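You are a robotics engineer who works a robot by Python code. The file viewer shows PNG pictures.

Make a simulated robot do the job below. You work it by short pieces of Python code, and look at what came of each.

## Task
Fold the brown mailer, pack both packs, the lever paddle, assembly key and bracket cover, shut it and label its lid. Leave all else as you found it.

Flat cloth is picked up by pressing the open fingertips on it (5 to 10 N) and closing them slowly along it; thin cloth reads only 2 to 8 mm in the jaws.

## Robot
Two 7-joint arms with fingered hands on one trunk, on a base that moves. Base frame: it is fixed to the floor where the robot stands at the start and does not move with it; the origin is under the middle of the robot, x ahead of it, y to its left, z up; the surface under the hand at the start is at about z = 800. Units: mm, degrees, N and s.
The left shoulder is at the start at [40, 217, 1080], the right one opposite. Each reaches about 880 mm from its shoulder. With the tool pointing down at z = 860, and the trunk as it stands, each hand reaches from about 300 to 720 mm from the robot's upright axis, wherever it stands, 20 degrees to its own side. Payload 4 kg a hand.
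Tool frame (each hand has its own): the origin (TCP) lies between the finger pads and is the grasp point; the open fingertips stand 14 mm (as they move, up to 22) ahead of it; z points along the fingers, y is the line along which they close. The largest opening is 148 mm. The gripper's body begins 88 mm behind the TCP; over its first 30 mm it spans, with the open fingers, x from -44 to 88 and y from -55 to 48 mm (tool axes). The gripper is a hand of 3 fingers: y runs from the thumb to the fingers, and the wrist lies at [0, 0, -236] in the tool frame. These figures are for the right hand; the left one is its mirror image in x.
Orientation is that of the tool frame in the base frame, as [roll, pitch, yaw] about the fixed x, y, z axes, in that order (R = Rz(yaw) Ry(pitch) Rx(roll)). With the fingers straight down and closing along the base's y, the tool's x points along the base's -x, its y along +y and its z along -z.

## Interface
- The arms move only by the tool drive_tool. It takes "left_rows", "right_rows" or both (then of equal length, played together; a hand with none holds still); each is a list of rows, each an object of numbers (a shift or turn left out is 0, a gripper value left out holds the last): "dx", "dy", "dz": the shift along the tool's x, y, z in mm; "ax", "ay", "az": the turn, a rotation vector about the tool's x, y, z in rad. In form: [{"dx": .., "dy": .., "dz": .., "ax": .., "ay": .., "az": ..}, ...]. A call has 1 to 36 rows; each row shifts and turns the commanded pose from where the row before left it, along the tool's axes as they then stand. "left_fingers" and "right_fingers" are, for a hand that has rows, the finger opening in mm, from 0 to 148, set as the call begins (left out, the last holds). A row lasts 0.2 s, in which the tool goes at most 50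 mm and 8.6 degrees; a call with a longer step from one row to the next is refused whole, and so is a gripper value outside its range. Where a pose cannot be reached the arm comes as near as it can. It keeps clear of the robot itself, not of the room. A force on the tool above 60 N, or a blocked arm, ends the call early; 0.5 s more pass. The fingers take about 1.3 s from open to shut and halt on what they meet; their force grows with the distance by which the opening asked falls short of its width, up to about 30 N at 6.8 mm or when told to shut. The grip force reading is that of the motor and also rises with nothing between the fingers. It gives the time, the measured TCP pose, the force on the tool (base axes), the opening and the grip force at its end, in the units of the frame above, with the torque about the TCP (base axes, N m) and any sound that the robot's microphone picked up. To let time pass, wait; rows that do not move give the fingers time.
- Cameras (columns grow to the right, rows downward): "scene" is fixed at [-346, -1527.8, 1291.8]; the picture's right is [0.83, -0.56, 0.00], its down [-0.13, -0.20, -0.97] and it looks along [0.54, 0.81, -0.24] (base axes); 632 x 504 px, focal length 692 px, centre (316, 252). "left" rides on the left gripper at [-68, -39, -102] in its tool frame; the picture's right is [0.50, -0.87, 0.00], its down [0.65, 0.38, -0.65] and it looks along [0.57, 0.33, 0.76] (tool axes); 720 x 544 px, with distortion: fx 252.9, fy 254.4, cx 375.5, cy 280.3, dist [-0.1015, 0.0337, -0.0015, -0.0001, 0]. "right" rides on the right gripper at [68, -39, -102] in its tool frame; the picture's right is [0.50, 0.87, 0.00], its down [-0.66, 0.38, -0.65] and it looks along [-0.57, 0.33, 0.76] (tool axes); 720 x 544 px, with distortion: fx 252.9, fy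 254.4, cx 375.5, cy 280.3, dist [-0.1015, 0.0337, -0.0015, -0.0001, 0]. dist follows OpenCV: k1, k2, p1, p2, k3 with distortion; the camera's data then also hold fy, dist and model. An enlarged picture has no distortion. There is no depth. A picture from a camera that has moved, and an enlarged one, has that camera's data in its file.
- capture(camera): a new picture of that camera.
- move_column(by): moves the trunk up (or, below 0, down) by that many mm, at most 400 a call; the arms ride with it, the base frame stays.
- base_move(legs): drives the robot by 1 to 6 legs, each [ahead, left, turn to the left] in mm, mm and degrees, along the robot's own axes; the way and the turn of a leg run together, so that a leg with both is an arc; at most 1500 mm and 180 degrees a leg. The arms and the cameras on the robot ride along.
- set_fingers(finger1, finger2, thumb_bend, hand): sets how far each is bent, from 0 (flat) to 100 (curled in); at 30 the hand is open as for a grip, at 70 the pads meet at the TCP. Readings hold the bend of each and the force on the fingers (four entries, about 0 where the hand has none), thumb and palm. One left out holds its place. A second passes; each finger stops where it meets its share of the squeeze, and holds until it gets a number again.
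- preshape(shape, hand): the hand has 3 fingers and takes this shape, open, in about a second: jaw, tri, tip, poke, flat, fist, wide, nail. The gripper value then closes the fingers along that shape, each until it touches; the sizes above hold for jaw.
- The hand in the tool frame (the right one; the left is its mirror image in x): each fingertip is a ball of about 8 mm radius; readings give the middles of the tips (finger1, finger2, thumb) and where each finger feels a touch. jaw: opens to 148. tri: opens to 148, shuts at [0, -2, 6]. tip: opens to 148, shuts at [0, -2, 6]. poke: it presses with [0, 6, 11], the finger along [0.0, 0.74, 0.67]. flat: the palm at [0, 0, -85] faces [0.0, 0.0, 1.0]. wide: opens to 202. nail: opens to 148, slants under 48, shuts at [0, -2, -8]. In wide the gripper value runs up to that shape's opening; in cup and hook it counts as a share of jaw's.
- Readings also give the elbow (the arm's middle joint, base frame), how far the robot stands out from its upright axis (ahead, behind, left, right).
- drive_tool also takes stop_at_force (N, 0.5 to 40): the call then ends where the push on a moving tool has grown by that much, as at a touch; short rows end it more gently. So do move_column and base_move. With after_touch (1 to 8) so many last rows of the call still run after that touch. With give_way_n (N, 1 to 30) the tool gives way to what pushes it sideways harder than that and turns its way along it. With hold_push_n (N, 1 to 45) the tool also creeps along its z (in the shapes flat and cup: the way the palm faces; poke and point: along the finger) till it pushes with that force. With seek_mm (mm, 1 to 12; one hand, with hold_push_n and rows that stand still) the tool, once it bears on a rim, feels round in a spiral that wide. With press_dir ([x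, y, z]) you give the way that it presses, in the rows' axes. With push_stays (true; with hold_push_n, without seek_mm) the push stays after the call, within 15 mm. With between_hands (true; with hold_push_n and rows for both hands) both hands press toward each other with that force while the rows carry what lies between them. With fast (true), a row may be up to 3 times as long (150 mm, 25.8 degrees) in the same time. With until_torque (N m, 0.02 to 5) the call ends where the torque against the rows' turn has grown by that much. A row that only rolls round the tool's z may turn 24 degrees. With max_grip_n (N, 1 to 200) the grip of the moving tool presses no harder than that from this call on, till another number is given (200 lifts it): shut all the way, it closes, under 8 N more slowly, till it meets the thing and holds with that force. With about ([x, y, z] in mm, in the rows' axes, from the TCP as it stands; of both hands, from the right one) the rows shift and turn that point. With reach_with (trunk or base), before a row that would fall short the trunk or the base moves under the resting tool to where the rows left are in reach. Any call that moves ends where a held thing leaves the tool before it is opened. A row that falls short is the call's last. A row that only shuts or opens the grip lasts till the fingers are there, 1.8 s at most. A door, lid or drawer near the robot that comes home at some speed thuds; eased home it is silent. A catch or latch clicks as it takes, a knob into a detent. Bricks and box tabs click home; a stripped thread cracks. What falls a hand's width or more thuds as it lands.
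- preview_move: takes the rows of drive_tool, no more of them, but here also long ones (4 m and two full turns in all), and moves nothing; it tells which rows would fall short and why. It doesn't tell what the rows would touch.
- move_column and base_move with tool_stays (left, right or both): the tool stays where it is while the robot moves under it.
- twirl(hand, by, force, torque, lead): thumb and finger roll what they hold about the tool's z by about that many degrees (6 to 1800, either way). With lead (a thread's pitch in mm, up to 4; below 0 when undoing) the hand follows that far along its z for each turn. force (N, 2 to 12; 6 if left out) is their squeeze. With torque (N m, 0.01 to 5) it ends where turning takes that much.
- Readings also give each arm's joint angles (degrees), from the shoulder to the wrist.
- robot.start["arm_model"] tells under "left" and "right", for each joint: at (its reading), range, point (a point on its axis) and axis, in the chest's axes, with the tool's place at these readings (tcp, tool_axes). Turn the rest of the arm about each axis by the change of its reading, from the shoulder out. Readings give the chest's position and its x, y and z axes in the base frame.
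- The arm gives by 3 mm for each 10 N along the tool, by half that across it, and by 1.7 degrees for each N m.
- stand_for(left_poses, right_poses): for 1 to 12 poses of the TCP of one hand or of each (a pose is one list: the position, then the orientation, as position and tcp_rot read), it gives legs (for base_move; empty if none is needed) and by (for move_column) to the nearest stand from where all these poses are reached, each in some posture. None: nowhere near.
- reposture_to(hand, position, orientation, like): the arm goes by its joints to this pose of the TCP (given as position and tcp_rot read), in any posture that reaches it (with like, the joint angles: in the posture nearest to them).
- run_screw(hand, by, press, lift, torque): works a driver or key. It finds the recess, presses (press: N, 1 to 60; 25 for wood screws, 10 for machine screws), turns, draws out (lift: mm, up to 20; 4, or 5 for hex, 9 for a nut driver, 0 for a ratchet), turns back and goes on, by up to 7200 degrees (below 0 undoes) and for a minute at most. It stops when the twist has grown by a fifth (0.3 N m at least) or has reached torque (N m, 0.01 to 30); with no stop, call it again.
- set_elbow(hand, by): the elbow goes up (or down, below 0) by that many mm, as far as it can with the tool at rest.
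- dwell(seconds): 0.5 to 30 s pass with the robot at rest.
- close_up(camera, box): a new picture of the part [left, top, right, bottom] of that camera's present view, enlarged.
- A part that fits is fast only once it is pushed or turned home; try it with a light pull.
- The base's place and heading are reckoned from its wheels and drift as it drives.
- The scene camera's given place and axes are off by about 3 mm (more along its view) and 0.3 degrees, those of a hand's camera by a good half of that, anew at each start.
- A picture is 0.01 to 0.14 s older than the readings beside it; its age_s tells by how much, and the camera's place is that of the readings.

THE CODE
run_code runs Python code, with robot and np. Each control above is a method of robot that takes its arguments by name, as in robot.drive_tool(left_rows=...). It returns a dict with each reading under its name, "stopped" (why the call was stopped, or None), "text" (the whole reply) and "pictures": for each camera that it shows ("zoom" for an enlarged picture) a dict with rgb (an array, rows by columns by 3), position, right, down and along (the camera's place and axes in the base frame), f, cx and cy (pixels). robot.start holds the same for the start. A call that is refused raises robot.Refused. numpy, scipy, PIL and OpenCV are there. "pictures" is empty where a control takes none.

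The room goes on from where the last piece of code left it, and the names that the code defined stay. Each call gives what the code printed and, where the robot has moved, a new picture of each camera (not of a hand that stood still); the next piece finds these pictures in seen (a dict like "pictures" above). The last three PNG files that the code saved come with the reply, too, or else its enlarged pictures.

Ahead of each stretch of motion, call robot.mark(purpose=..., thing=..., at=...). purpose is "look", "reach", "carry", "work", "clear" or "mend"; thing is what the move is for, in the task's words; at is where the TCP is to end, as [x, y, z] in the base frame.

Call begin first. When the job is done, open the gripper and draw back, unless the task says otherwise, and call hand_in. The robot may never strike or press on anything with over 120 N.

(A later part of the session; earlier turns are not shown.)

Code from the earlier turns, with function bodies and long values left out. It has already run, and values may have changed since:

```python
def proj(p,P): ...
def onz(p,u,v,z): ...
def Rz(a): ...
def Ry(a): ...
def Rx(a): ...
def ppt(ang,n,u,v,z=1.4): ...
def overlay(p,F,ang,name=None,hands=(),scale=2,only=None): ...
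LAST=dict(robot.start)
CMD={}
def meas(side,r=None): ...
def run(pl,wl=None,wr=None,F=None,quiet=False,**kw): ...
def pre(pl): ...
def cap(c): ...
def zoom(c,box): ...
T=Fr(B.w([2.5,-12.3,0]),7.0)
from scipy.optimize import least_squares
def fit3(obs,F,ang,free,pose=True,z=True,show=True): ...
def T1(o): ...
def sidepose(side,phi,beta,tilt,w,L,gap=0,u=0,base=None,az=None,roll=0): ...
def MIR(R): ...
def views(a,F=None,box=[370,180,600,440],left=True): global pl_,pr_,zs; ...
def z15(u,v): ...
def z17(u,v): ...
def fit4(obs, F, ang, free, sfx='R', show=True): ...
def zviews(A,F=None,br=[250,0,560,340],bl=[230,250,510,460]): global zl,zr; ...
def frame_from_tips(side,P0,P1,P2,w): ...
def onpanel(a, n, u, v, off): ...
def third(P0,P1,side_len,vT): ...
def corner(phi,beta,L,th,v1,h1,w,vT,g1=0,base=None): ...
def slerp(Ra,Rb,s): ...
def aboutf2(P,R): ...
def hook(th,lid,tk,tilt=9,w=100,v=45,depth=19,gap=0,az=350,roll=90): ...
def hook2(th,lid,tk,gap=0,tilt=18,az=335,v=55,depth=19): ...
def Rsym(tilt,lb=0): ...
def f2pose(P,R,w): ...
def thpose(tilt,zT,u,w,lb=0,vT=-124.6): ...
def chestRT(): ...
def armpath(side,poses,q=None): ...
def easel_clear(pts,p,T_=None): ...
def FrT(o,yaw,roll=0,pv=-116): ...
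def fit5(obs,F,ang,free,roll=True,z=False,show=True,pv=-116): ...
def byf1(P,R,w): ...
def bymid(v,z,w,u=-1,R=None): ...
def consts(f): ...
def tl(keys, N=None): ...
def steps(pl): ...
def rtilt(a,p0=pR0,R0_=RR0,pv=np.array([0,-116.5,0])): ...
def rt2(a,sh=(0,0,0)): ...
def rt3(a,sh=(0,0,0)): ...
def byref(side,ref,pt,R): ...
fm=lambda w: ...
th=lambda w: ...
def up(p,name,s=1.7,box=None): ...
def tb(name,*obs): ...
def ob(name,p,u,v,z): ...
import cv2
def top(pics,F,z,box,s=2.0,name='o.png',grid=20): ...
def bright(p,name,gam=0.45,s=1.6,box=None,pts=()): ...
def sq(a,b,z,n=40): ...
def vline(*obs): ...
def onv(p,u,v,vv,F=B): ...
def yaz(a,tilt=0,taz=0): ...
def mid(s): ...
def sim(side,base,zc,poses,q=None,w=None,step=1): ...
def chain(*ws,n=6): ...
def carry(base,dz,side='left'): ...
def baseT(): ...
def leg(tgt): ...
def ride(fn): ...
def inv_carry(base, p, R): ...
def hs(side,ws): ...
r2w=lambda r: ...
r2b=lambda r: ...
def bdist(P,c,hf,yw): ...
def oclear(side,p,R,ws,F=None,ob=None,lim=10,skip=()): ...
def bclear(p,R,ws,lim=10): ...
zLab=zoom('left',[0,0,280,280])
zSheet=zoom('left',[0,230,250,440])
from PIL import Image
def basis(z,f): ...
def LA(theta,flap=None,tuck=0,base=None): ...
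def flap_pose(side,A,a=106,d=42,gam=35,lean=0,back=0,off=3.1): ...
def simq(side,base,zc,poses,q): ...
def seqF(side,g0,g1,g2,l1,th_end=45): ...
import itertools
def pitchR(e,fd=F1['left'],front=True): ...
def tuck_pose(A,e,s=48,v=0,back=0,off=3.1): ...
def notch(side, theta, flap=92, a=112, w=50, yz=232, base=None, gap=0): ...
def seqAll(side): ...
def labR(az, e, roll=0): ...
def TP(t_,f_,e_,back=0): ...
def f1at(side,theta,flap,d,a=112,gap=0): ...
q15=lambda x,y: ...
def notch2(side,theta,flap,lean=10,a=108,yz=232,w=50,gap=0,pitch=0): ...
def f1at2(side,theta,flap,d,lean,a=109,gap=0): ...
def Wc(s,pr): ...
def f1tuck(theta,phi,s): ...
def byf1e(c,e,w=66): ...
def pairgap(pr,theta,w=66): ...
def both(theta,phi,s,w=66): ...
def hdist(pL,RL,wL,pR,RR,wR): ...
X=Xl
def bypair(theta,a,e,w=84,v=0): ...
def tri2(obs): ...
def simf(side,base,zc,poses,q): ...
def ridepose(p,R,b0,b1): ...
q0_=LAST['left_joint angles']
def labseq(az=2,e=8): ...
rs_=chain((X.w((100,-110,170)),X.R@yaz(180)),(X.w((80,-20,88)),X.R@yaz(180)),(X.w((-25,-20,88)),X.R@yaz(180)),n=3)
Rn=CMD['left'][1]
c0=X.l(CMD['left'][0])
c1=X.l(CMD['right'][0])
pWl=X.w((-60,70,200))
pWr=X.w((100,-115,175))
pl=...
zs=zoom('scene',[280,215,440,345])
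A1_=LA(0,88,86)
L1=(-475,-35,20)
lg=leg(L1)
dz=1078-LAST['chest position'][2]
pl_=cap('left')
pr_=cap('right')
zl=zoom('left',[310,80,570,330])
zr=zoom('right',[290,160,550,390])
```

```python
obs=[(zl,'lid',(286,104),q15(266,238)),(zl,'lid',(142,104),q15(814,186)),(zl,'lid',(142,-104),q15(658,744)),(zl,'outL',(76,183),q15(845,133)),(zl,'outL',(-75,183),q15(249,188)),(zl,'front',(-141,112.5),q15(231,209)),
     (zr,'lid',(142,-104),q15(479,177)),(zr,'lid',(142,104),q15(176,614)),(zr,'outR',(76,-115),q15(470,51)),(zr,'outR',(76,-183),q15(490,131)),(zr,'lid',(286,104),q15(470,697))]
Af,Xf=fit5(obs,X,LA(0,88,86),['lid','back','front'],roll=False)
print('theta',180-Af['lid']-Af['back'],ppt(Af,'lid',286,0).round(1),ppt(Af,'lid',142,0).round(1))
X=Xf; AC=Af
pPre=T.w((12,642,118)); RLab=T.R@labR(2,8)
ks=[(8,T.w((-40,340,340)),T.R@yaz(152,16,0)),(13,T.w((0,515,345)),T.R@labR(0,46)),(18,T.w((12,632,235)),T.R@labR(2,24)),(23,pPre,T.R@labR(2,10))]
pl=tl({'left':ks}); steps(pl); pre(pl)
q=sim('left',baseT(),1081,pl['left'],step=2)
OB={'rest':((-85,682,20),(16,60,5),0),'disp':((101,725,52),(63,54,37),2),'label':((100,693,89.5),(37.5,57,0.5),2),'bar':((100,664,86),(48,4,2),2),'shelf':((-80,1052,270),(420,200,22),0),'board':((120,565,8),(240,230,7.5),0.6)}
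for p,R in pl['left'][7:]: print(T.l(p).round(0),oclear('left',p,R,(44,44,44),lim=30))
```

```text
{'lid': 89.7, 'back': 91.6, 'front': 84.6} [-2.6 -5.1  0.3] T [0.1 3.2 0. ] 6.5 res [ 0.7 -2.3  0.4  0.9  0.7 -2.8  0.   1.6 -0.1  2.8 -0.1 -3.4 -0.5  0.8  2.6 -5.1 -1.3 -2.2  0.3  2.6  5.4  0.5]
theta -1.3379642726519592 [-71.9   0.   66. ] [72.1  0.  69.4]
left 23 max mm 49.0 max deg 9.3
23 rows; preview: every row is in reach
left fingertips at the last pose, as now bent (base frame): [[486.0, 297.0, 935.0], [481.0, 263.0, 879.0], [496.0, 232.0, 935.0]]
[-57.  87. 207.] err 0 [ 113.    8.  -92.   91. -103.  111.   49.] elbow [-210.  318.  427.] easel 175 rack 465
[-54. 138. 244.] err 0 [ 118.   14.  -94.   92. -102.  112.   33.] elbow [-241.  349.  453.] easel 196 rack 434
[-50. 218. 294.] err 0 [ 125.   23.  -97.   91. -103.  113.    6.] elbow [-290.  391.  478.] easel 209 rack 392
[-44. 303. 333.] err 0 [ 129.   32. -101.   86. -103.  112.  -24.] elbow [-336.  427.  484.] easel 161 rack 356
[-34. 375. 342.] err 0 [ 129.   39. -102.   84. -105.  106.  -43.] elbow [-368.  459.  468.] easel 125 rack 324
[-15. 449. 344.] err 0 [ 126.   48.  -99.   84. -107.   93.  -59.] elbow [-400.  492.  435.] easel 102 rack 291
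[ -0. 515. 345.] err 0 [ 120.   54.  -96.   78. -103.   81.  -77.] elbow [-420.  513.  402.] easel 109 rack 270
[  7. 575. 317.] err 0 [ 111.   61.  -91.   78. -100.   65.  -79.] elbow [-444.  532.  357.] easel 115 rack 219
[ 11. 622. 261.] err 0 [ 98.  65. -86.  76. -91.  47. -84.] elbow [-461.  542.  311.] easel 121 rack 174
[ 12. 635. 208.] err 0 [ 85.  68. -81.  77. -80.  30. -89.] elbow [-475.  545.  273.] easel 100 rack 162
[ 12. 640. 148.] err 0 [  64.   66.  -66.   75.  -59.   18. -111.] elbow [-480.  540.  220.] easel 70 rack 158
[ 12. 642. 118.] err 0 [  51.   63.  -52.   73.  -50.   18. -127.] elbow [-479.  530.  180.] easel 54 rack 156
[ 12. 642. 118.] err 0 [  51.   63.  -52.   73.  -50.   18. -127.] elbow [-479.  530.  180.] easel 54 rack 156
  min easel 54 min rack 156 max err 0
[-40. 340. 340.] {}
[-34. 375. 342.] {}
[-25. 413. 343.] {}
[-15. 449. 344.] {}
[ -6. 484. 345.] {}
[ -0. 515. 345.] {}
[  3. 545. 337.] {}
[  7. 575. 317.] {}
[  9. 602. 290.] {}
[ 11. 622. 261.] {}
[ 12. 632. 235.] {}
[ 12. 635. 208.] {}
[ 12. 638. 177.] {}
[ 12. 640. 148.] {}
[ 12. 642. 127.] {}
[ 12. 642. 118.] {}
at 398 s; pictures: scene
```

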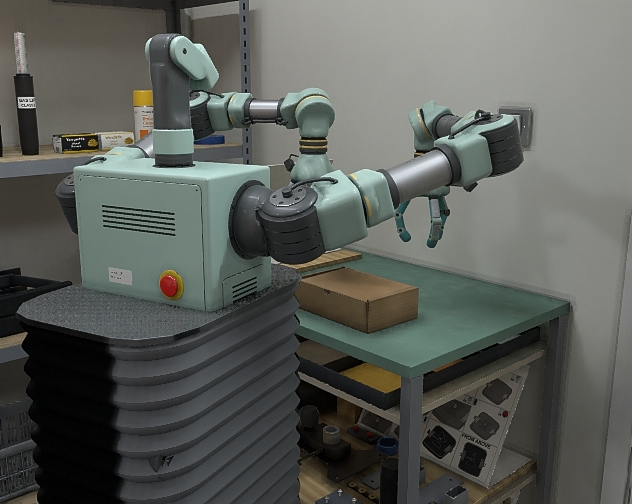

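```python
ks=[(9,T.w((-40,340,340)),T.R@yaz(152,16,0)),(15,T.w((0,515,345)),T.R@labR(0,46)),(20,T.w((12,632,235)),T.R@labR(2,24)),(25,pPre,T.R@labR(2,10))]
pl=tl({'left':ks}); steps(pl)
r=run(pl,wl=44,F=T)
print(LAST['left_joint angles'],T.l(np.array(LAST['left_elbow'])).round(0))
pP1=cap('left'); zP1=zoom('left',[180,90,500,340])
```

```text
left 25 max mm 44.0 max deg 8.1
t 403.7 stopped: None
  left pos [481.7 262.8 918.6] box [ 11.97 643.13 118.6 ] err [-0.17  1.12  0.6 ] 0.1 F [1.0, -1.1, -0.8] T [-0.01, -0.01, -0.02] w 42.7 g 0.1 ff [0.0, 0.1, 0.1, 0.1, 0.1, 0.0]
  right pos [ 660.4 -464.9  975.2] box [ 100.65 -100.92  175.2 ] err [-1.3  0.7 -1.5] 0.1 F [-0.6, -0.4, -0.4] T [0.01, 0.03, -0.04] w 58.8 g 0.1 ff [0.0, 0.1, 0.0, 0.1, 0.1, 0.1]
  | left joints allow a turn about the tool's z of: [60.0, -360.0]
[49.9, 63.9, -50.2, 74.1, -51.4, 18.1, -125.8] [-480.  531.  184.]
at 404 s; pictures: scene, left, 704_zoom.png
```

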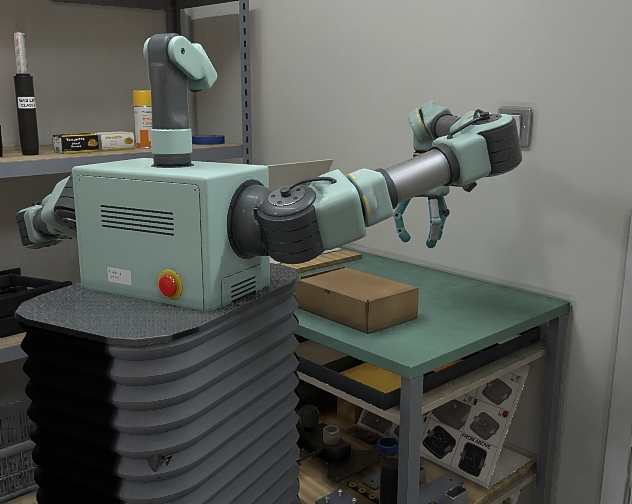

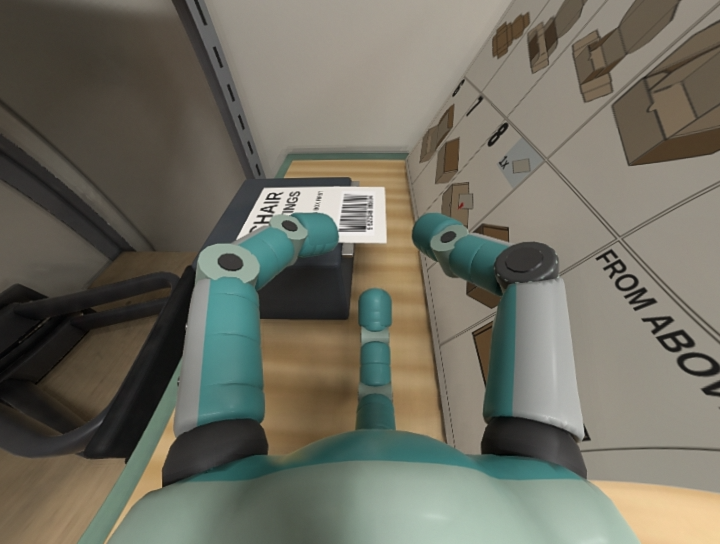

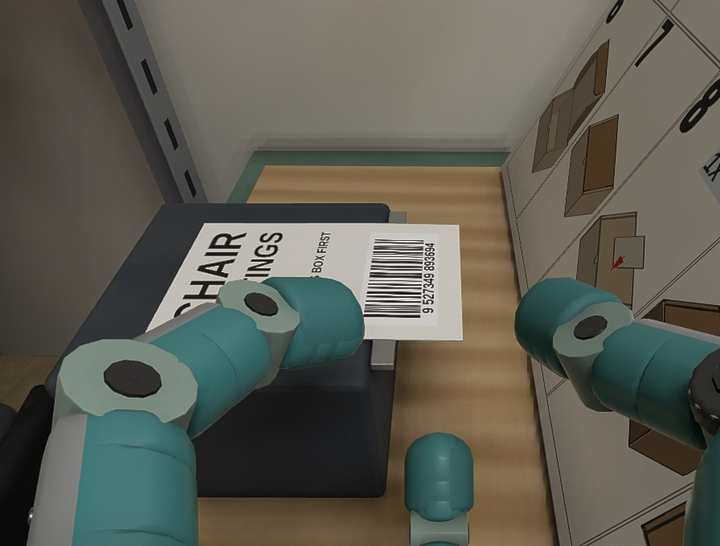

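```python
pts_={'near end':(464,341),'far end':(459,225),'far top':(205,223)}
for z_ in (86,89.5,93):
    P_={k:T.l(onz(zP1,*px,800+z_)) for k,px in pts_.items()}
    print(z_,{k:v.round(1)[:2] for k,v in P_.items()},'width',np.linalg.norm(P_['near end']-P_['far end']).round(1),'length',np.linalg.norm(P_['far top']-P_['far end']).round(1))
print('bar',T.l(onz(zP1,394,364,886.)).round(1),T.l(onz(zP1,406,212,886.)).round(1),'body foot',T.l(onz(zP1,386,495,815.)).round(1))
print(tri2([(zP1,(459,225)),(zLab,(483,461))]),tri2([(zP1,(464,341)),(zLab,(245,476))]))
top([zP1],T,89.5,(40,160,620,770),s=5,name='o1.png',grid=10)
```

```text
86 {'near end': array([ 64.1, 637. ]), 'far end': array([141.4, 639.8]), 'far top': array([138.9, 755.7])} width 77.3 length 115.9
89.5 {'near end': array([ 60.3, 637.1]), 'far end': array([135.4, 639.8]), 'far top': array([133. , 752.5])} width 75.2 length 112.7
93 {'near end': array([ 56.5, 637.2]), 'far end': array([129.5, 639.8]), 'far top': array([127.1, 749.4])} width 73.1 length 109.5
bar [ 51.6 661.1  86. ] [151.8 664.7  86. ] body foot [ 41.4 668.6  15. ]
(array([137.4, 640.1,  88.2]), [0.3, 0.3]) (array([ 61.5, 637.5,  88.2]), [0.4, 0.4])
at 404 s; pictures: o1.png
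```

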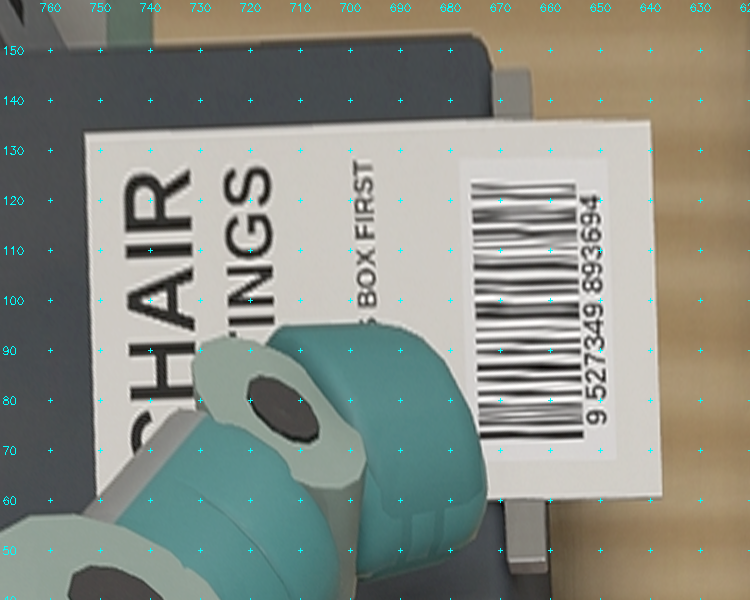

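```python
RLab=T.R@labR(2,7)
pLab=np.array([83.5,647.0,91.2])
pl=tl({'left':[(3,T.w((32,645,98)),T.R@labR(2,8)),(7,T.w(pLab),RLab)]}); steps(pl)
for p,R in pl['left']: print(T.l(p).round(0),oclear('left',p,R,(44,44,44),lim=12))
r=run(pl,F=T)
pP2=cap('left'); zP2=zoom('left',[200,130,480,380])
```

```text
left 7 max mm 17.3 max deg 0.9
[ 15. 643. 113.] {}
[ 23. 644. 104.] {}
[ 32. 645.  98.] {}
[ 45. 646.  95.] {}
[ 62. 646.  93.] {'disp': (10.3, 'f1d'), 'label': (9.3, 'f1d')}
[ 77. 647.  92.] {'disp': (8.9, 'f1d'), 'label': (7.9, 'f1d'), 'bar': (10.8, 'f1d')}
[ 83. 647.  91.] {'disp': (8.4, 'f1d'), 'label': (7.4, 'f1d'), 'bar': (10.2, 'f1d')}
t 406.3 stopped: None
  left pos [551.4 275.6 890.7] box [ 82.71 647.34  90.7 ] err [-0.83  0.24 -0.5 ] 0.3 F [-0.5, -0.3, 0.1] T [-0.01, 0.0, 0.01] w 42.7 g 0.2 ff [0.0, 0.1, 0.0, 0.1, 0.0, 0.1]
  right pos [ 660.6 -465.1  975.1] box [ 100.82 -101.14  175.1 ] err [-1.1  0.5 -1.6] 0.1 F [0.2, 0.0, 0.4] T [-0.02, -0.01, 0.01] w 58.8 g 0.1 ff [0.1, 0.0, 0.0, 0.0, 0.0, 0.0]
  | left joints allow a turn about the tool's z of: [30.0, -360.0]
at 406 s; pictures: scene, left, 708_zoom.png
```

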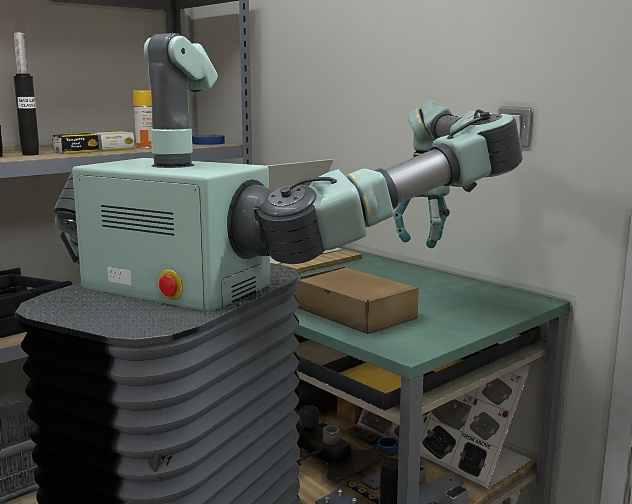

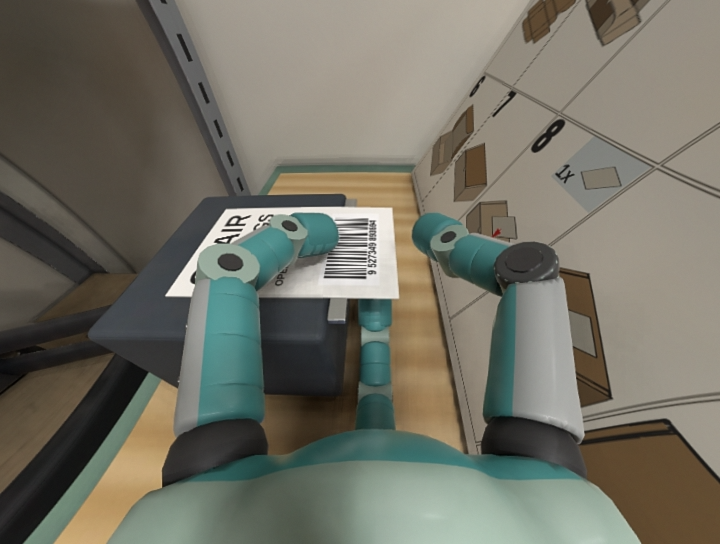

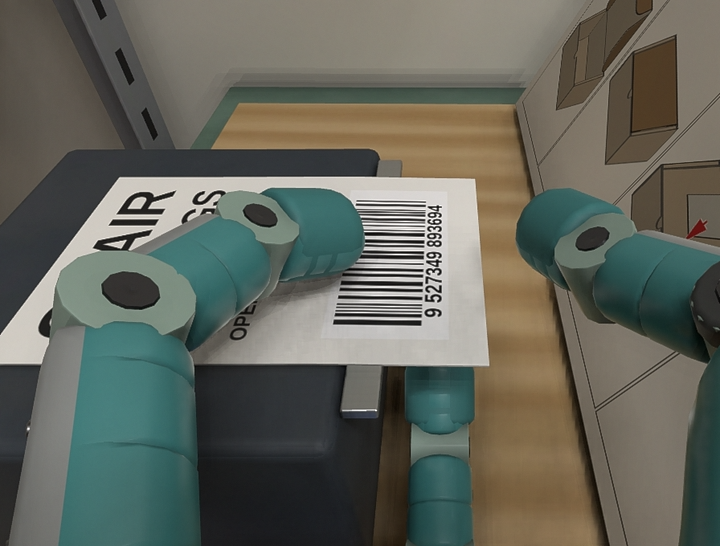

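```python
print('near end',tri2([(zP1,(464,341)),(zP2,(489,366))]),'far end',tri2([(zP1,(459,225)),(zP2,(475,179))]),'far top',tri2([(zP1,(205,223)),(zP2,(120,177))]))
for z_ in (87,89,91):
    a_=T.l(onz(zP2,489,366,800+z_)); b_=T.l(onz(zP2,475,179,800+z_)); c_=T.l(onz(zP2,120,177,800+z_)); print(z_,a_.round(1),b_.round(1),np.linalg.norm(a_-b_).round(1),np.linalg.norm(c_-b_).round(1))
p,R=meas('left'); print([T.l(p+R@t).round(1) for t in np.array(LAST['left_fingertips'])])
```

```text
near end (array([ 67.6, 636.7,  82.9]), [0.2, 0.2]) far end (array([138.5, 639.5,  88.2]), [0.5, 0.5]) far top (array([143.3, 758. ,  83.8]), [0.3, 0.3])
87 [ 64.5 636.9  87. ] [141.2 639.1  87. ] 76.7 115.6
89 [ 62.9 637.1  89. ] [138.  639.2  89. ] 75.1 113.1
91 [ 61.3 637.2  91. ] [134.8 639.3  91. ] 73.4 110.6
[array([ 89.9, 673.4, 105.3]), array([ 84.8, 647.8,  60. ]), array([ 92.1, 621.4, 104.3])]
at 406 s; pictures: none, as the robot has not moved
```

```python
c0=T.l(CMD['left'][0]); Rn=CMD['left'][1]
pl=tl({'left':[(2,T.w(c0+[0,1.5,0.7]),Rn)]})
r=run(pl,wl=0,F=T,max_grip_n=16)
p,R=meas('left'); print([T.l(p+R@t).round(1) for t in np.array(LAST['left_fingertips'])], [l for l in r['text'].split('\n') if 'heard' in l or 'sound' in l])
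pP3=cap('left'); zP3=zoom('left',[120,130,480,380])
```

```text
t 408.3 stopped: None
  left pos [551.8 277.  891.4] box [ 83.27 648.68  91.4 ] err [-0.25  0.15 -0.5 ] 0.4 F [1.5, 0.7, 1.9] T [-0.05, -0.01, 0.0] w 6.2 g 15.9 ff [0.0, 5.2, 0.0, 0.0, 0.0, 0.1]
  right pos [ 660.8 -465.2  974.9] box [ 101.01 -101.27  174.9 ] err [-0.9  0.4 -1.8] 0.1 F [0.2, 0.1, 0.3] T [0.0, 0.0, -0.04] w 58.8 g 0.1 ff [0.1, 0.1, 0.0, 0.0, 0.0, 0.0]
  | left_touch: [-, [1.3, 0.0, 5.3], -]
  | left joints allow a turn about the tool's z of: [30.0, -360.0]
[array([ 87.8, 653.8,  96.9]), array([ 88.2, 648.1,  84.3]), array([ 88.8, 640. ,  95.5])] []
at 408 s; pictures: scene, left, 712_zoom.png
```

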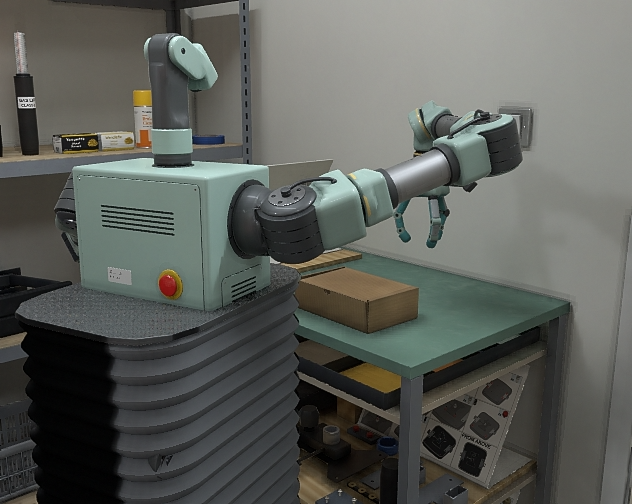

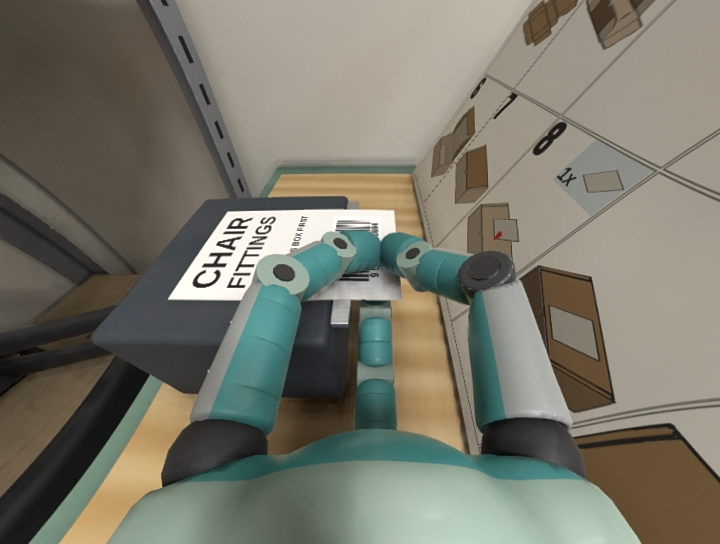

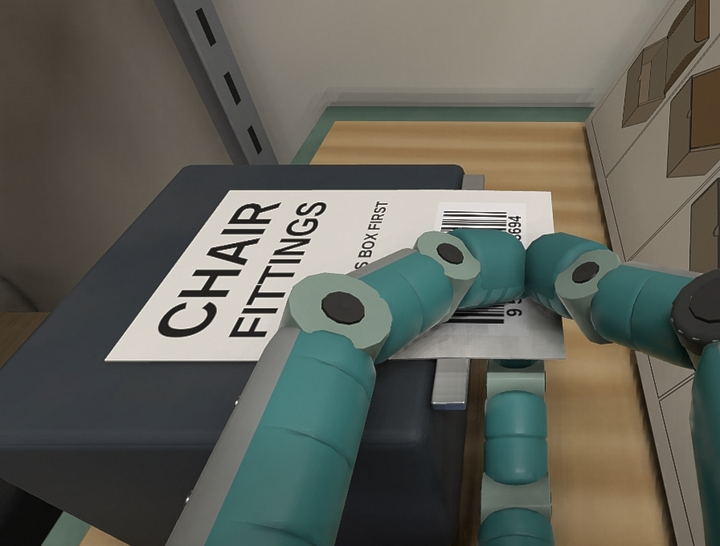

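```python
c0=T.l(CMD['left'][0]); Rn=CMD['left'][1]
robot.mark(purpose='carry',thing='label',at=[float(x) for x in X.w((-22,-8,130))])
pl=tl({'left':[(1,T.w(c0+[0,0,0.8]),Rn),(5,T.w(c0+[0,-12,10]),Rn)]})
r=run(pl,wl=0,F=T,max_grip_n=30,stop_at_force=8)
p,R=meas('left'); print([T.l(p+R@t).round(1) for t in np.array(LAST['left_fingertips'])], [l for l in r['text'].split('\n') if 'heard' in l or 'sound' in l])
pP4=cap('left'); zP4=zoom('left',[120,130,480,380])
```

```text
t 409.9 stopped: None
  left pos [552.8 265.6 900.9] box [ 82.88 637.25 100.9 ] err [-0.71  0.66 -1.  ] 0.3 F [1.4, 0.2, -0.3] T [-0.03, 0.0, -0.02] w 5.7 g 21.0 ff [0.0, 18.6, 0.0, 0.0, 0.0, 0.0]
  right pos [ 660.5 -465.1  975.1] box [ 100.72 -101.13  175.1 ] err [-1.2  0.5 -1.6] 0.1 F [-0.3, -0.7, 0.3] T [0.0, -0.03, 0.02] w 58.8 g 0.0 ff [0.1, 0.0, 0.0, 0.0, 0.0, 0.0]
  | left_touch: [-, [-0.4, 1.0, 4.8], -]
  | left joints allow a turn about the tool's z of: [40.0, -360.0]
[array([ 87.2, 640.3, 105.8]), array([ 86.9, 638.8,  95.2]), array([ 86.3, 631. , 104.6])] []
at 410 s; pictures: scene, left, 716_zoom.png
```

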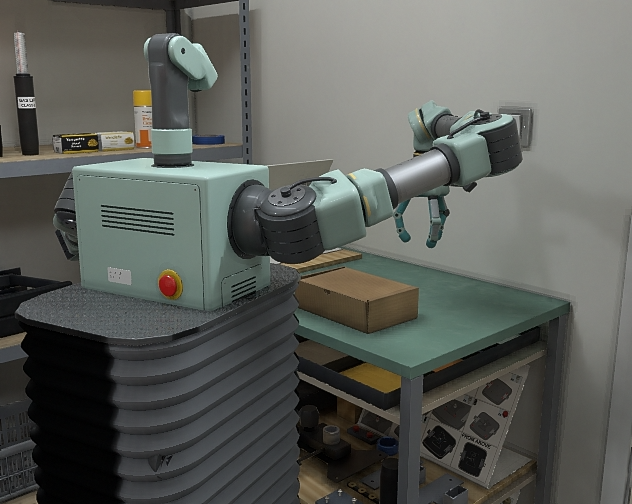

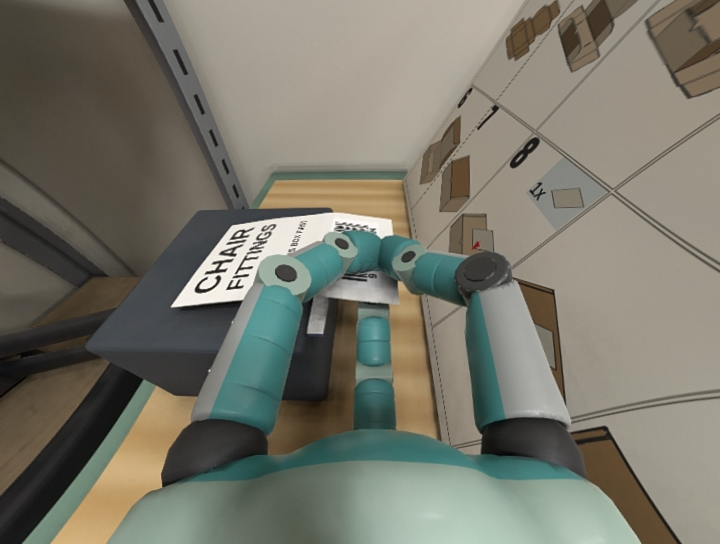

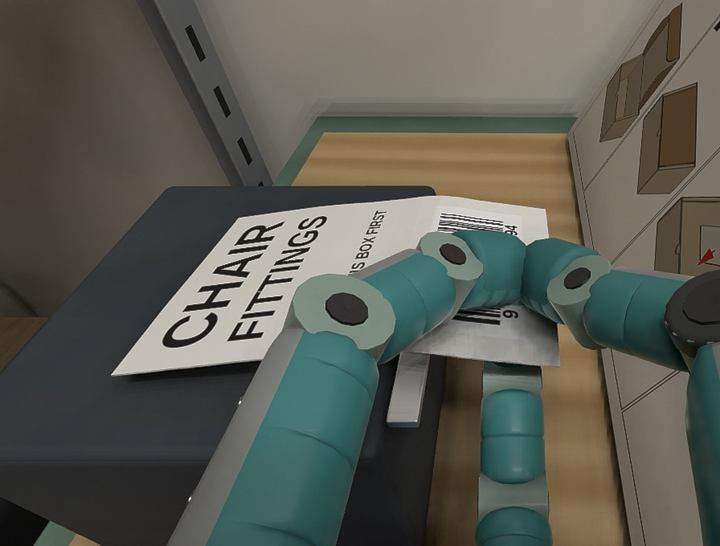

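```python
pHov=X.w((-25,-6,185)); RHov=X.R@labR(-90,6,12)
ks=[(4,T.w((80,632,195)),T.R@labR(0,12)),(9,T.w((62,590,355)),T.R@labR(-10,18)),(13,T.w((45,460,388)),T.R@labR(-28,18)),(18,T.w((20,280,365)),T.R@labR(-54,15)),(24,X.w((-15,55,255)),X.R@labR(-82,9,6)),(28,pHov,RHov)]
pl=tl({'left':ks,'right':[(14,*CMD['right']),(22,X.w((155,-45,135)),X.R@yaz(180))]}); steps(pl); pre(pl)
q=sim('left',baseT(),1081,pl['left'],step=2)
for p,R in pl['left'][:16]:
    c=oclear('left',p,R,(10,10,10),lim=30)
    if c: print(T.l(p).round(0),c)
print(hdist(X.l(pHov),X.R.T@RHov,6,np.array([155,-45,135.]),yaz(180),60))
q=sim('right',baseT(),1081,pl['right'][-1:])
```

```text
left 28 max mm 46.9 max deg 5.4
right 28 max mm 16.4 max deg 0.0
28 rows; preview: every row is in reach
left fingertips at the last pose, as now bent (base frame): [[528.0, -386.0, 987.0], [524.0, -386.0, 977.0], [518.0, -386.0, 988.0]]
right fingertips at the last pose, as now bent (base frame): [[692.0, -436.0, 928.0], [685.0, -373.0, 928.0], [744.0, -398.0, 928.0]]
[ 83. 636. 111.] err 0 [  55.   49.  -47.   57.  -55.   24. -135.] elbow [-400.  503.  155.] easel 41 rack 161
[ 81. 634. 165.] err 0 [  67.   54.  -61.   61.  -60.   24. -119.] elbow [-408.  522.  205.] easel 69 rack 159
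[ 78. 629. 227.] err 0 [  79.   57.  -70.   62.  -67.   31. -110.] elbow [-409.  529.  251.] easel 101 rack 155
[ 69. 614. 302.] err 0 [  91.   57.  -75.   61.  -72.   43. -108.] elbow [-407.  530.  296.] easel 132 rack 155
[ 62. 590. 355.] err 0 [ 100.   55.  -77.   58.  -75.   55. -110.] elbow [-399.  524.  331.] easel 147 rack 161
[ 55. 535. 378.] err 0 [ 102.   55.  -76.   63.  -73.   60. -112.] elbow [-401.  524.  339.] easel 130 rack 185
[ 45. 460. 388.] err 0 [ 102.   55.  -75.   72.  -70.   62. -112.] elbow [-401.  523.  340.] easel 106 rack 225
[ 35. 390. 383.] err 0 [  99.   54.  -73.   78.  -66.   62. -114.] elbow [-394.  522.  331.] easel 88 rack 261
[ 25. 317. 372.] err 0 [  96.   51.  -70.   84.  -61.   62. -118.] elbow [-376.  517.  319.] easel 85 rack 266
[ 14. 241. 354.] err 0 [  92.   47.  -69.   89.  -57.   61. -120.] elbow [-351.  506.  303.] easel 78 rack 277
[  1. 158. 318.] err 0 [  86.   41.  -68.   94.  -54.   57. -121.] elbow [-316.  487.  274.] easel 49 rack 296
[-10.  84. 275.] err 0 [  80.   33.  -68.   95.  -53.   55. -126.] elbow [-281.  457.  239.] easel 52 rack 326
[-18.  37. 234.] err 0 [  75.   27.  -70.   94.  -52.   56. -130.] elbow [-259.  429.  206.] easel 79 rack 354
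[-24.   3. 193.] err 0 [  70.   23.  -71.   90.  -52.   58. -134.] elbow [-246.  403.  176.] easel 109 rack 380
[-25.  -3. 185.] err 0 [  69.   22.  -71.   90.  -52.   59. -135.] elbow [-244.  398.  170.] easel 114 rack 385
  min easel 41 min rack 155 max err 0
[ 83. 636. 111.] {'disp': (23.1, 'f2p'), 'label': (-10.0, 'f2m'), 'bar': (13.2, 'f2m'), 'easel': (35.7, 'body')}
[ 82. 635. 135.] {'disp': (24.4, 'f2p'), 'label': (9.4, 'f2m'), 'bar': (17.4, 'f2m')}
(92, 'f1p', 'f2p')
[155. -43. 135.] err 0 [ 106.   31. -104.   72. -109.  108.   25.] elbow [ -13. -267.  367.] easel 445 rack 833
  min easel 445 min rack 833 max err 0
at 410 s; pictures: scene
```

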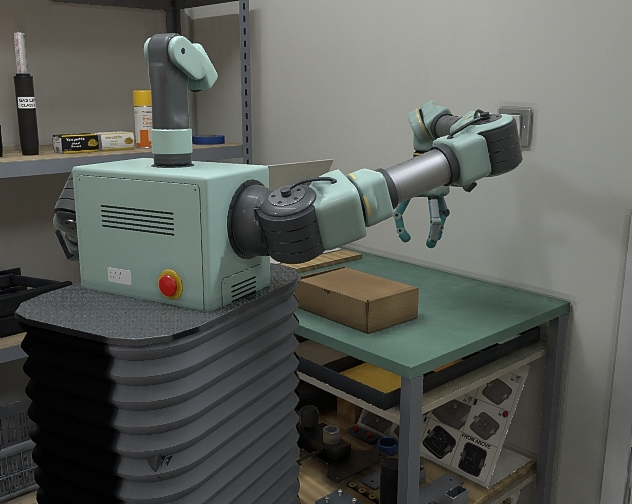

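```python
r=run(pl,F=X)
print(LAST['left_joint angles'])
pl_=cap('left'); pr_=cap('right')
zs=zoom('scene',[270,170,470,345]); Image.fromarray(zs['rgb']).resize((948,756),Image.LANCZOS).save('o3.png')
overlay(pl_,X,AC,'o1.png',scale=1.5,only=['front','lid','outL','outR','back']); overlay(pr_,X,AC,'o2.png',scale=1.5,only=['front','lid','outL','outR','back'])
```

```text
t 416.7 stopped: None
  left pos [ 522.9 -381.5  982.6] box [-25.73  -4.8  182.6 ] err [-0.86  1.11 -2.4 ] 0.3 F [0.6, -0.4, -0.1] T [0.03, -0.02, 0.01] w 5.6 g 20.8 ff [0.1, 16.8, 0.0, 0.1, 0.0, 0.0]
  right pos [ 707.7 -401.6  932.6] box [155.58 -45.82 132.6 ] err [ 0.67 -0.75 -2.4 ] 0.2 F [0.2, 0.8, -0.2] T [0.0, 0.01, -0.02] w 58.8 g 0.0 ff [0.0, 0.0, 0.0, 0.0, 0.0, 0.0]
  | left_touch: [-, [0.0, 0.6, 5.2], -]
  | left joints allow a turn about the tool's z of: [40.0, -360.0]
  | right joints allow a turn about the tool's z of: [170.0, -200.0]
[70.3, 23.3, -72.4, 92.4, -50.7, 56.7, -134.3]
at 417 s; pictures: scene, right, left, o3.png, o1.png, o2.png
```

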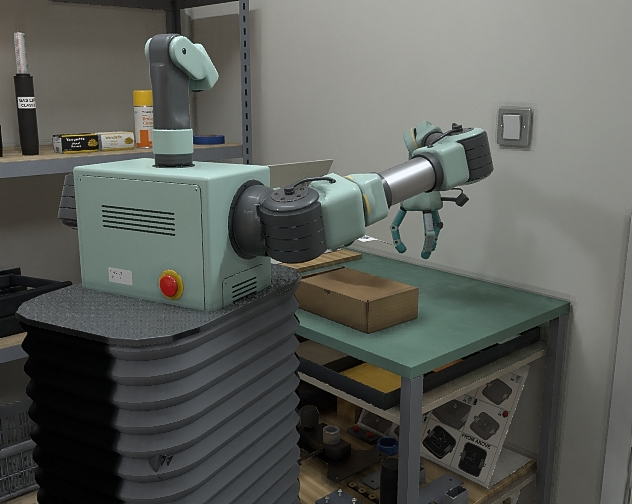

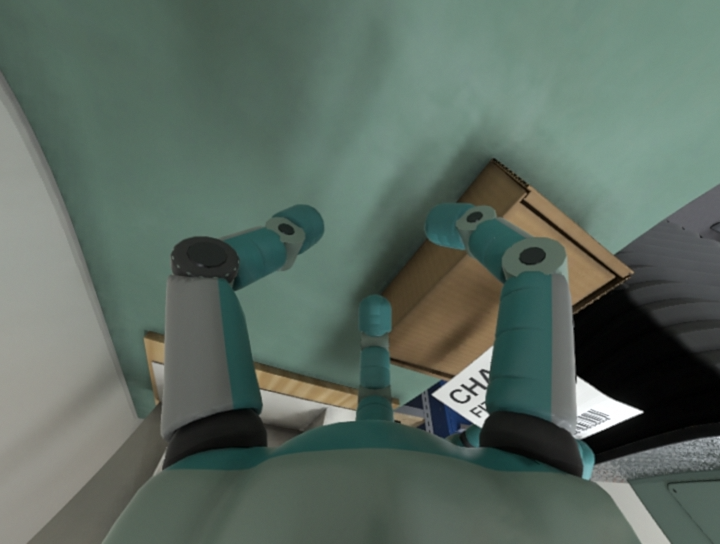

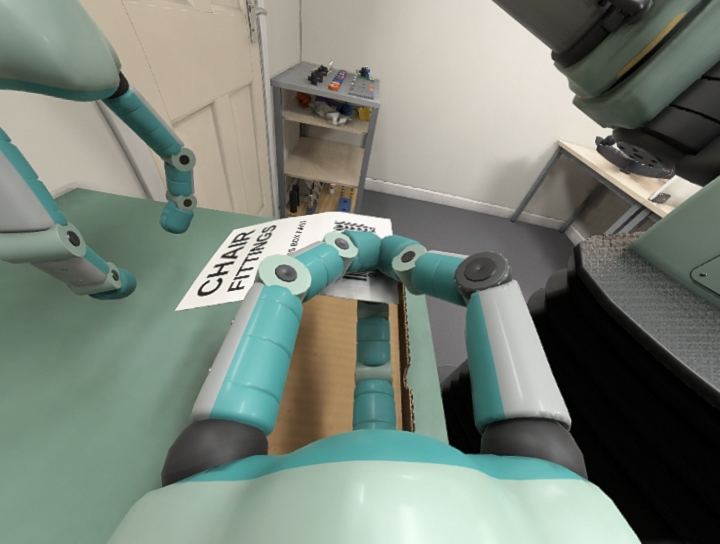

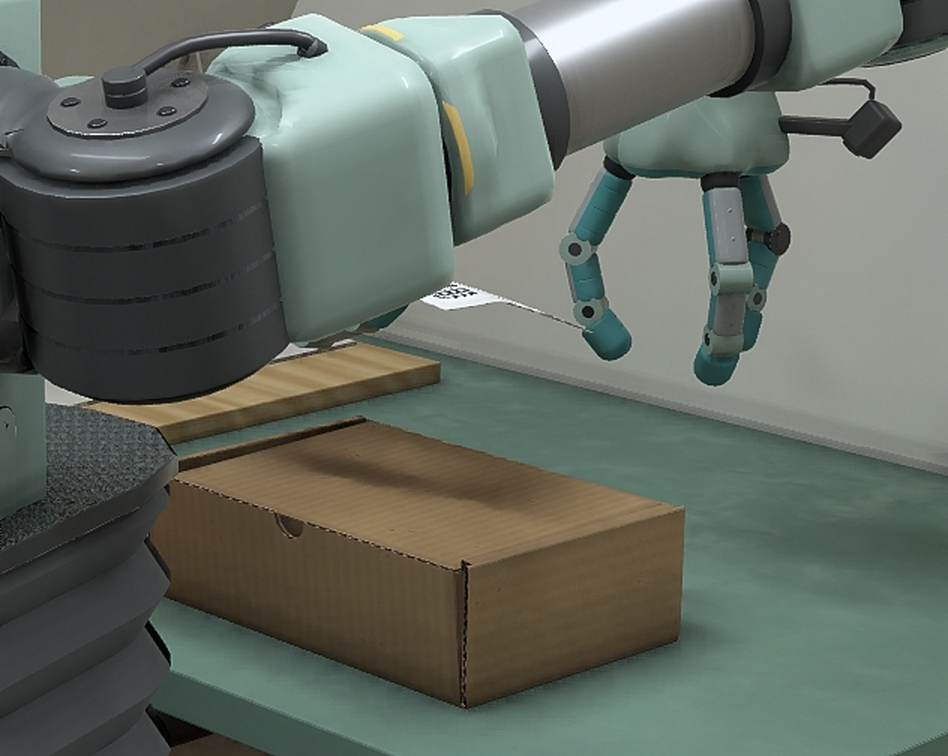

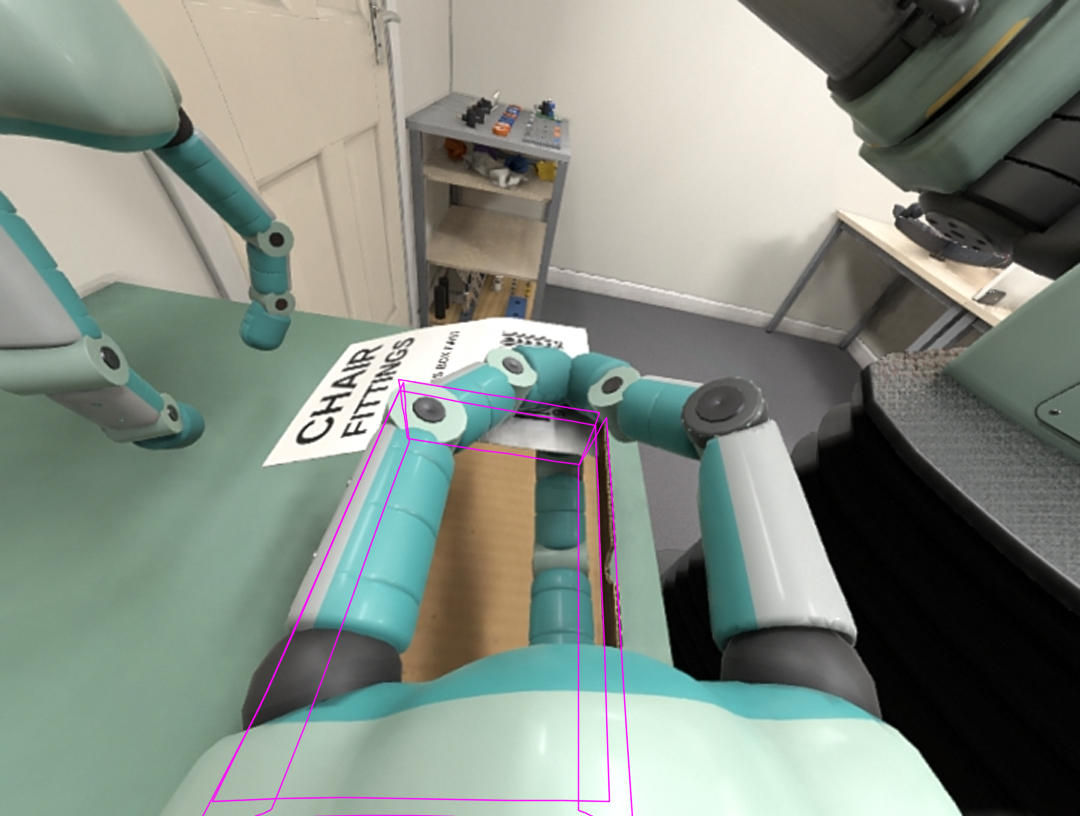

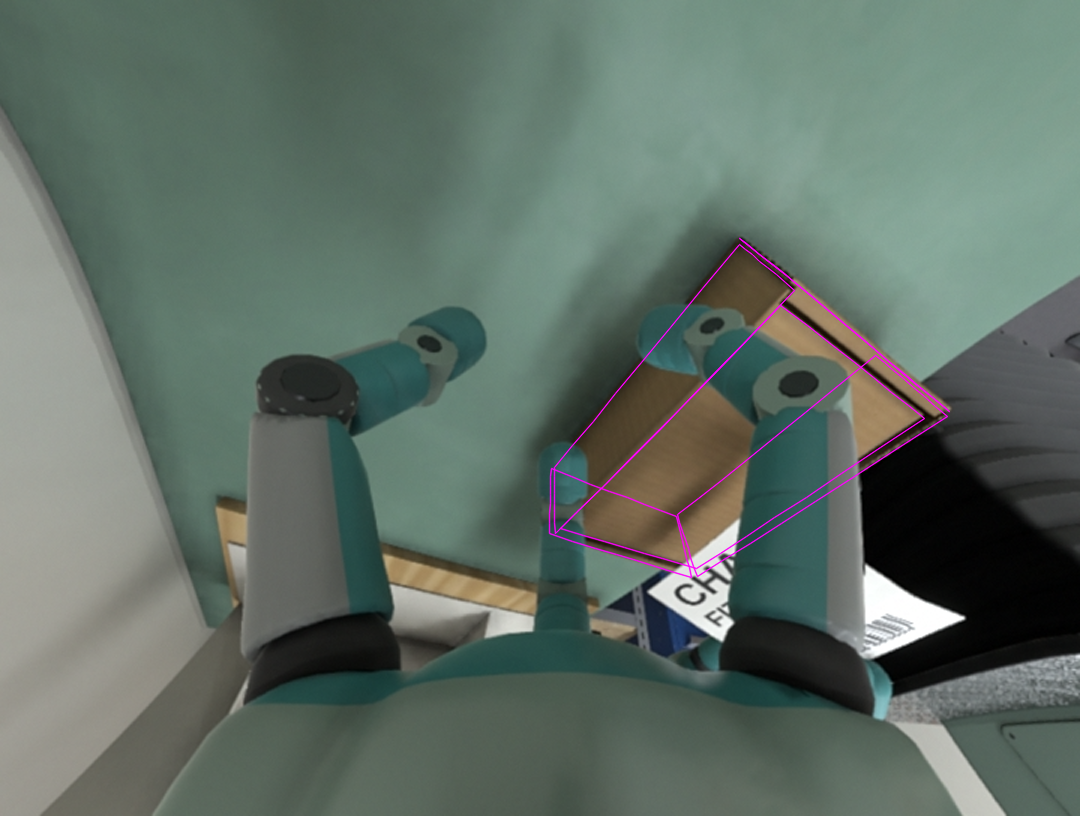

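```python
zA=zoom('left',[160,170,420,360]); Image.fromarray(zA['rgb']).resize((1080,816),Image.LANCZOS).save('o1.png')
# rectify the sheet's "from above" panel with the box outline as reference
src=np.float32([[455,265],[684,247],[622,385],[412,401]])   # corners in the zoom turned by 180 degrees
im=np.array(Image.fromarray(zSheet['rgb']).rotate(180))
Hm=cv2.getPerspectiveTransform(src,np.float32([[100,100],[100+233*3,100],[100+233*3,100+152*3],[100,100+152*3]]))
Image.fromarray(cv2.warpPerspective(im,Hm,(900,660))).save('o2.png')
lab=cv2.perspectiveTransform(np.float32([[[545,275],[618,270],[577,374],[506,379]]]),Hm)[0]
print(((lab-[100+233*1.5,100+152*1.5])/3).round(1))
```

```text
[[-18.  -57.9]
 [ 57.3 -57.1]
 [ 59.8  58.2]
 [-18.3  57.7]]
at 417 s; pictures: o1.png, o2.png
```

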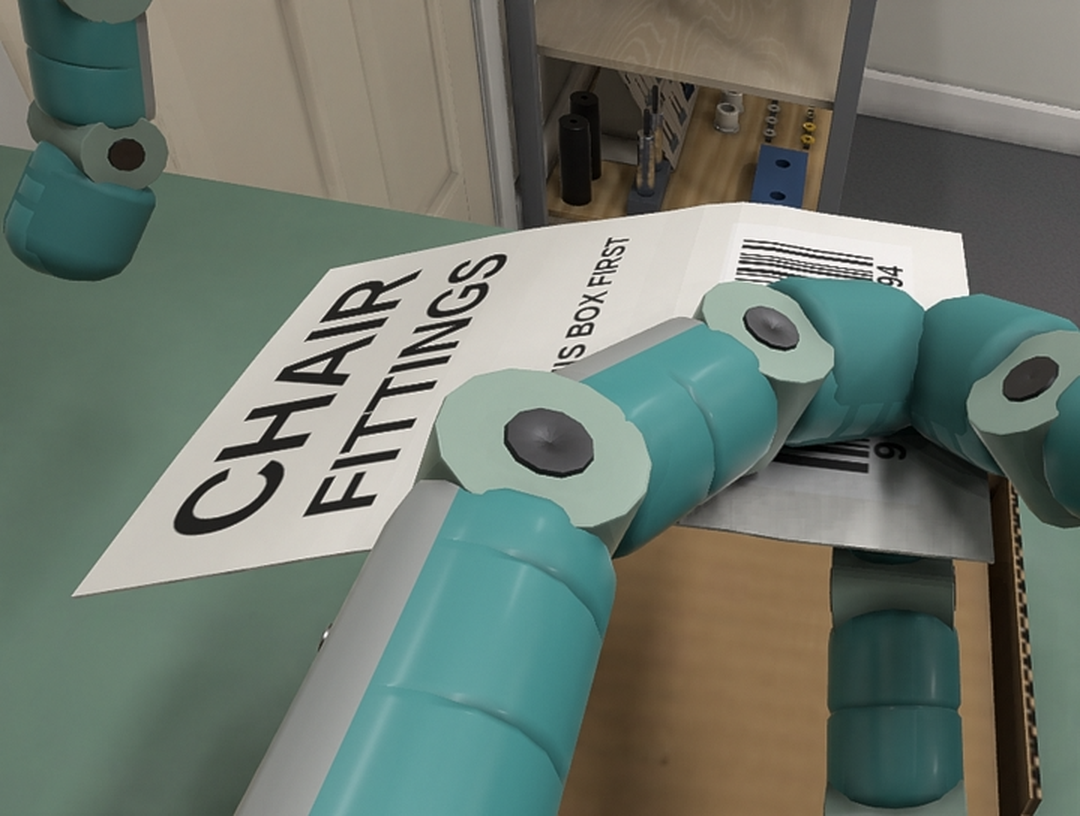

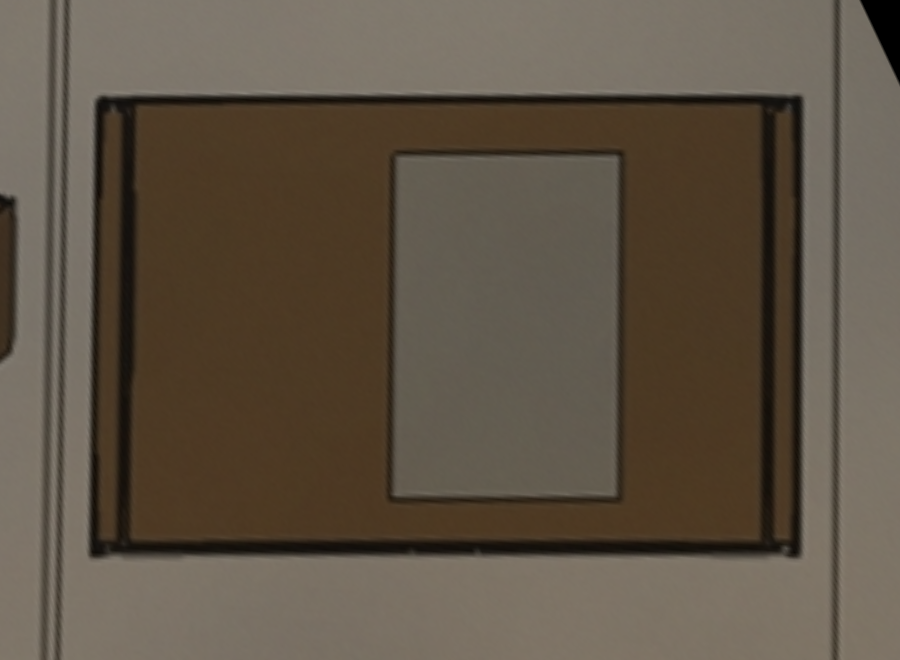

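```python
LL,LW=113.,75.2
def labpts(x):
    # x: end-centre (3), yaw, roll, pitch1 (down +), hinge1, hinge2 ; returns stations 0..3 x (left,right)
    R=Rz(x[3])@Rx(x[4]); p=np.array(x[:3],float); out=[]; a=x[5]
    for i in range(4):
        out.append([p+R@[0,LW/2,0],p-R@[0,LW/2,0]])
        if i<3: p=p+R@Ry(a)@[LL/3,0,0]; a+=x[6+i] if i<2 else 0
    return np.array(out)
def fitlab(obs,x0,prior=None):
    def res(x):
        P=labpts(x); r_=[np.ravel(proj(p,X.w(P[i,j])))-np.array(px) for p,i,j,px in obs]
        if prior is not None: r_.append(prior(x,P))
        return np.concatenate(r_)
    s=least_squares(res,x0); print(s.x.round(1),'res',s.fun.round(1)); return s.x
obs=[(zA,3,0,q15(73,597)),(zA,3,1,q15(329,269)),(zA,1,1,q15(742,201)),(zA,0,1,q15(962,234)),(zA,0,0,q15(993,562)),(pr_,3,0,q15(648,592)),(pr_,0,1,q15(966,619))]
xl=fitlab(obs,[-35,-22,182,0,5,0,20,5],lambda x,P:[0.2*(x[7]-5)])
print(labpts(xl).round(1))
p,R=meas('left'); print([X.l(p+R@t).round(1) for t in np.array(LAST['left_fingertips'])])
```

```text
[-36.9 -20.6 178.    0.9   3.9   2.4  16.8   4. ] res [ 0.3  0.8  0.4 -1.9  0.5  0.2 -0.3 -0.6  0.6 -1.4 -0.8 -1.4 -5.6  0.1 -0.2]
[[[-37.5  16.9 180.6]
  [-36.2 -58.1 175.5]]

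 [[  0.2  17.6 179. ]
  [  1.4 -57.4 173.9]]

 [[ 35.7  19.  166.6]
  [ 36.9 -56.  161.6]]

 [[ 70.3  20.6 151.8]
  [ 71.5 -54.4 146.8]]]
[array([-21.8,  -9.1, 186.8]), array([-25.4,  -8.9, 176.7]), array([-31. ,  -8.2, 187.6])]
at 417 s; pictures: none, as the robot has not moved
```

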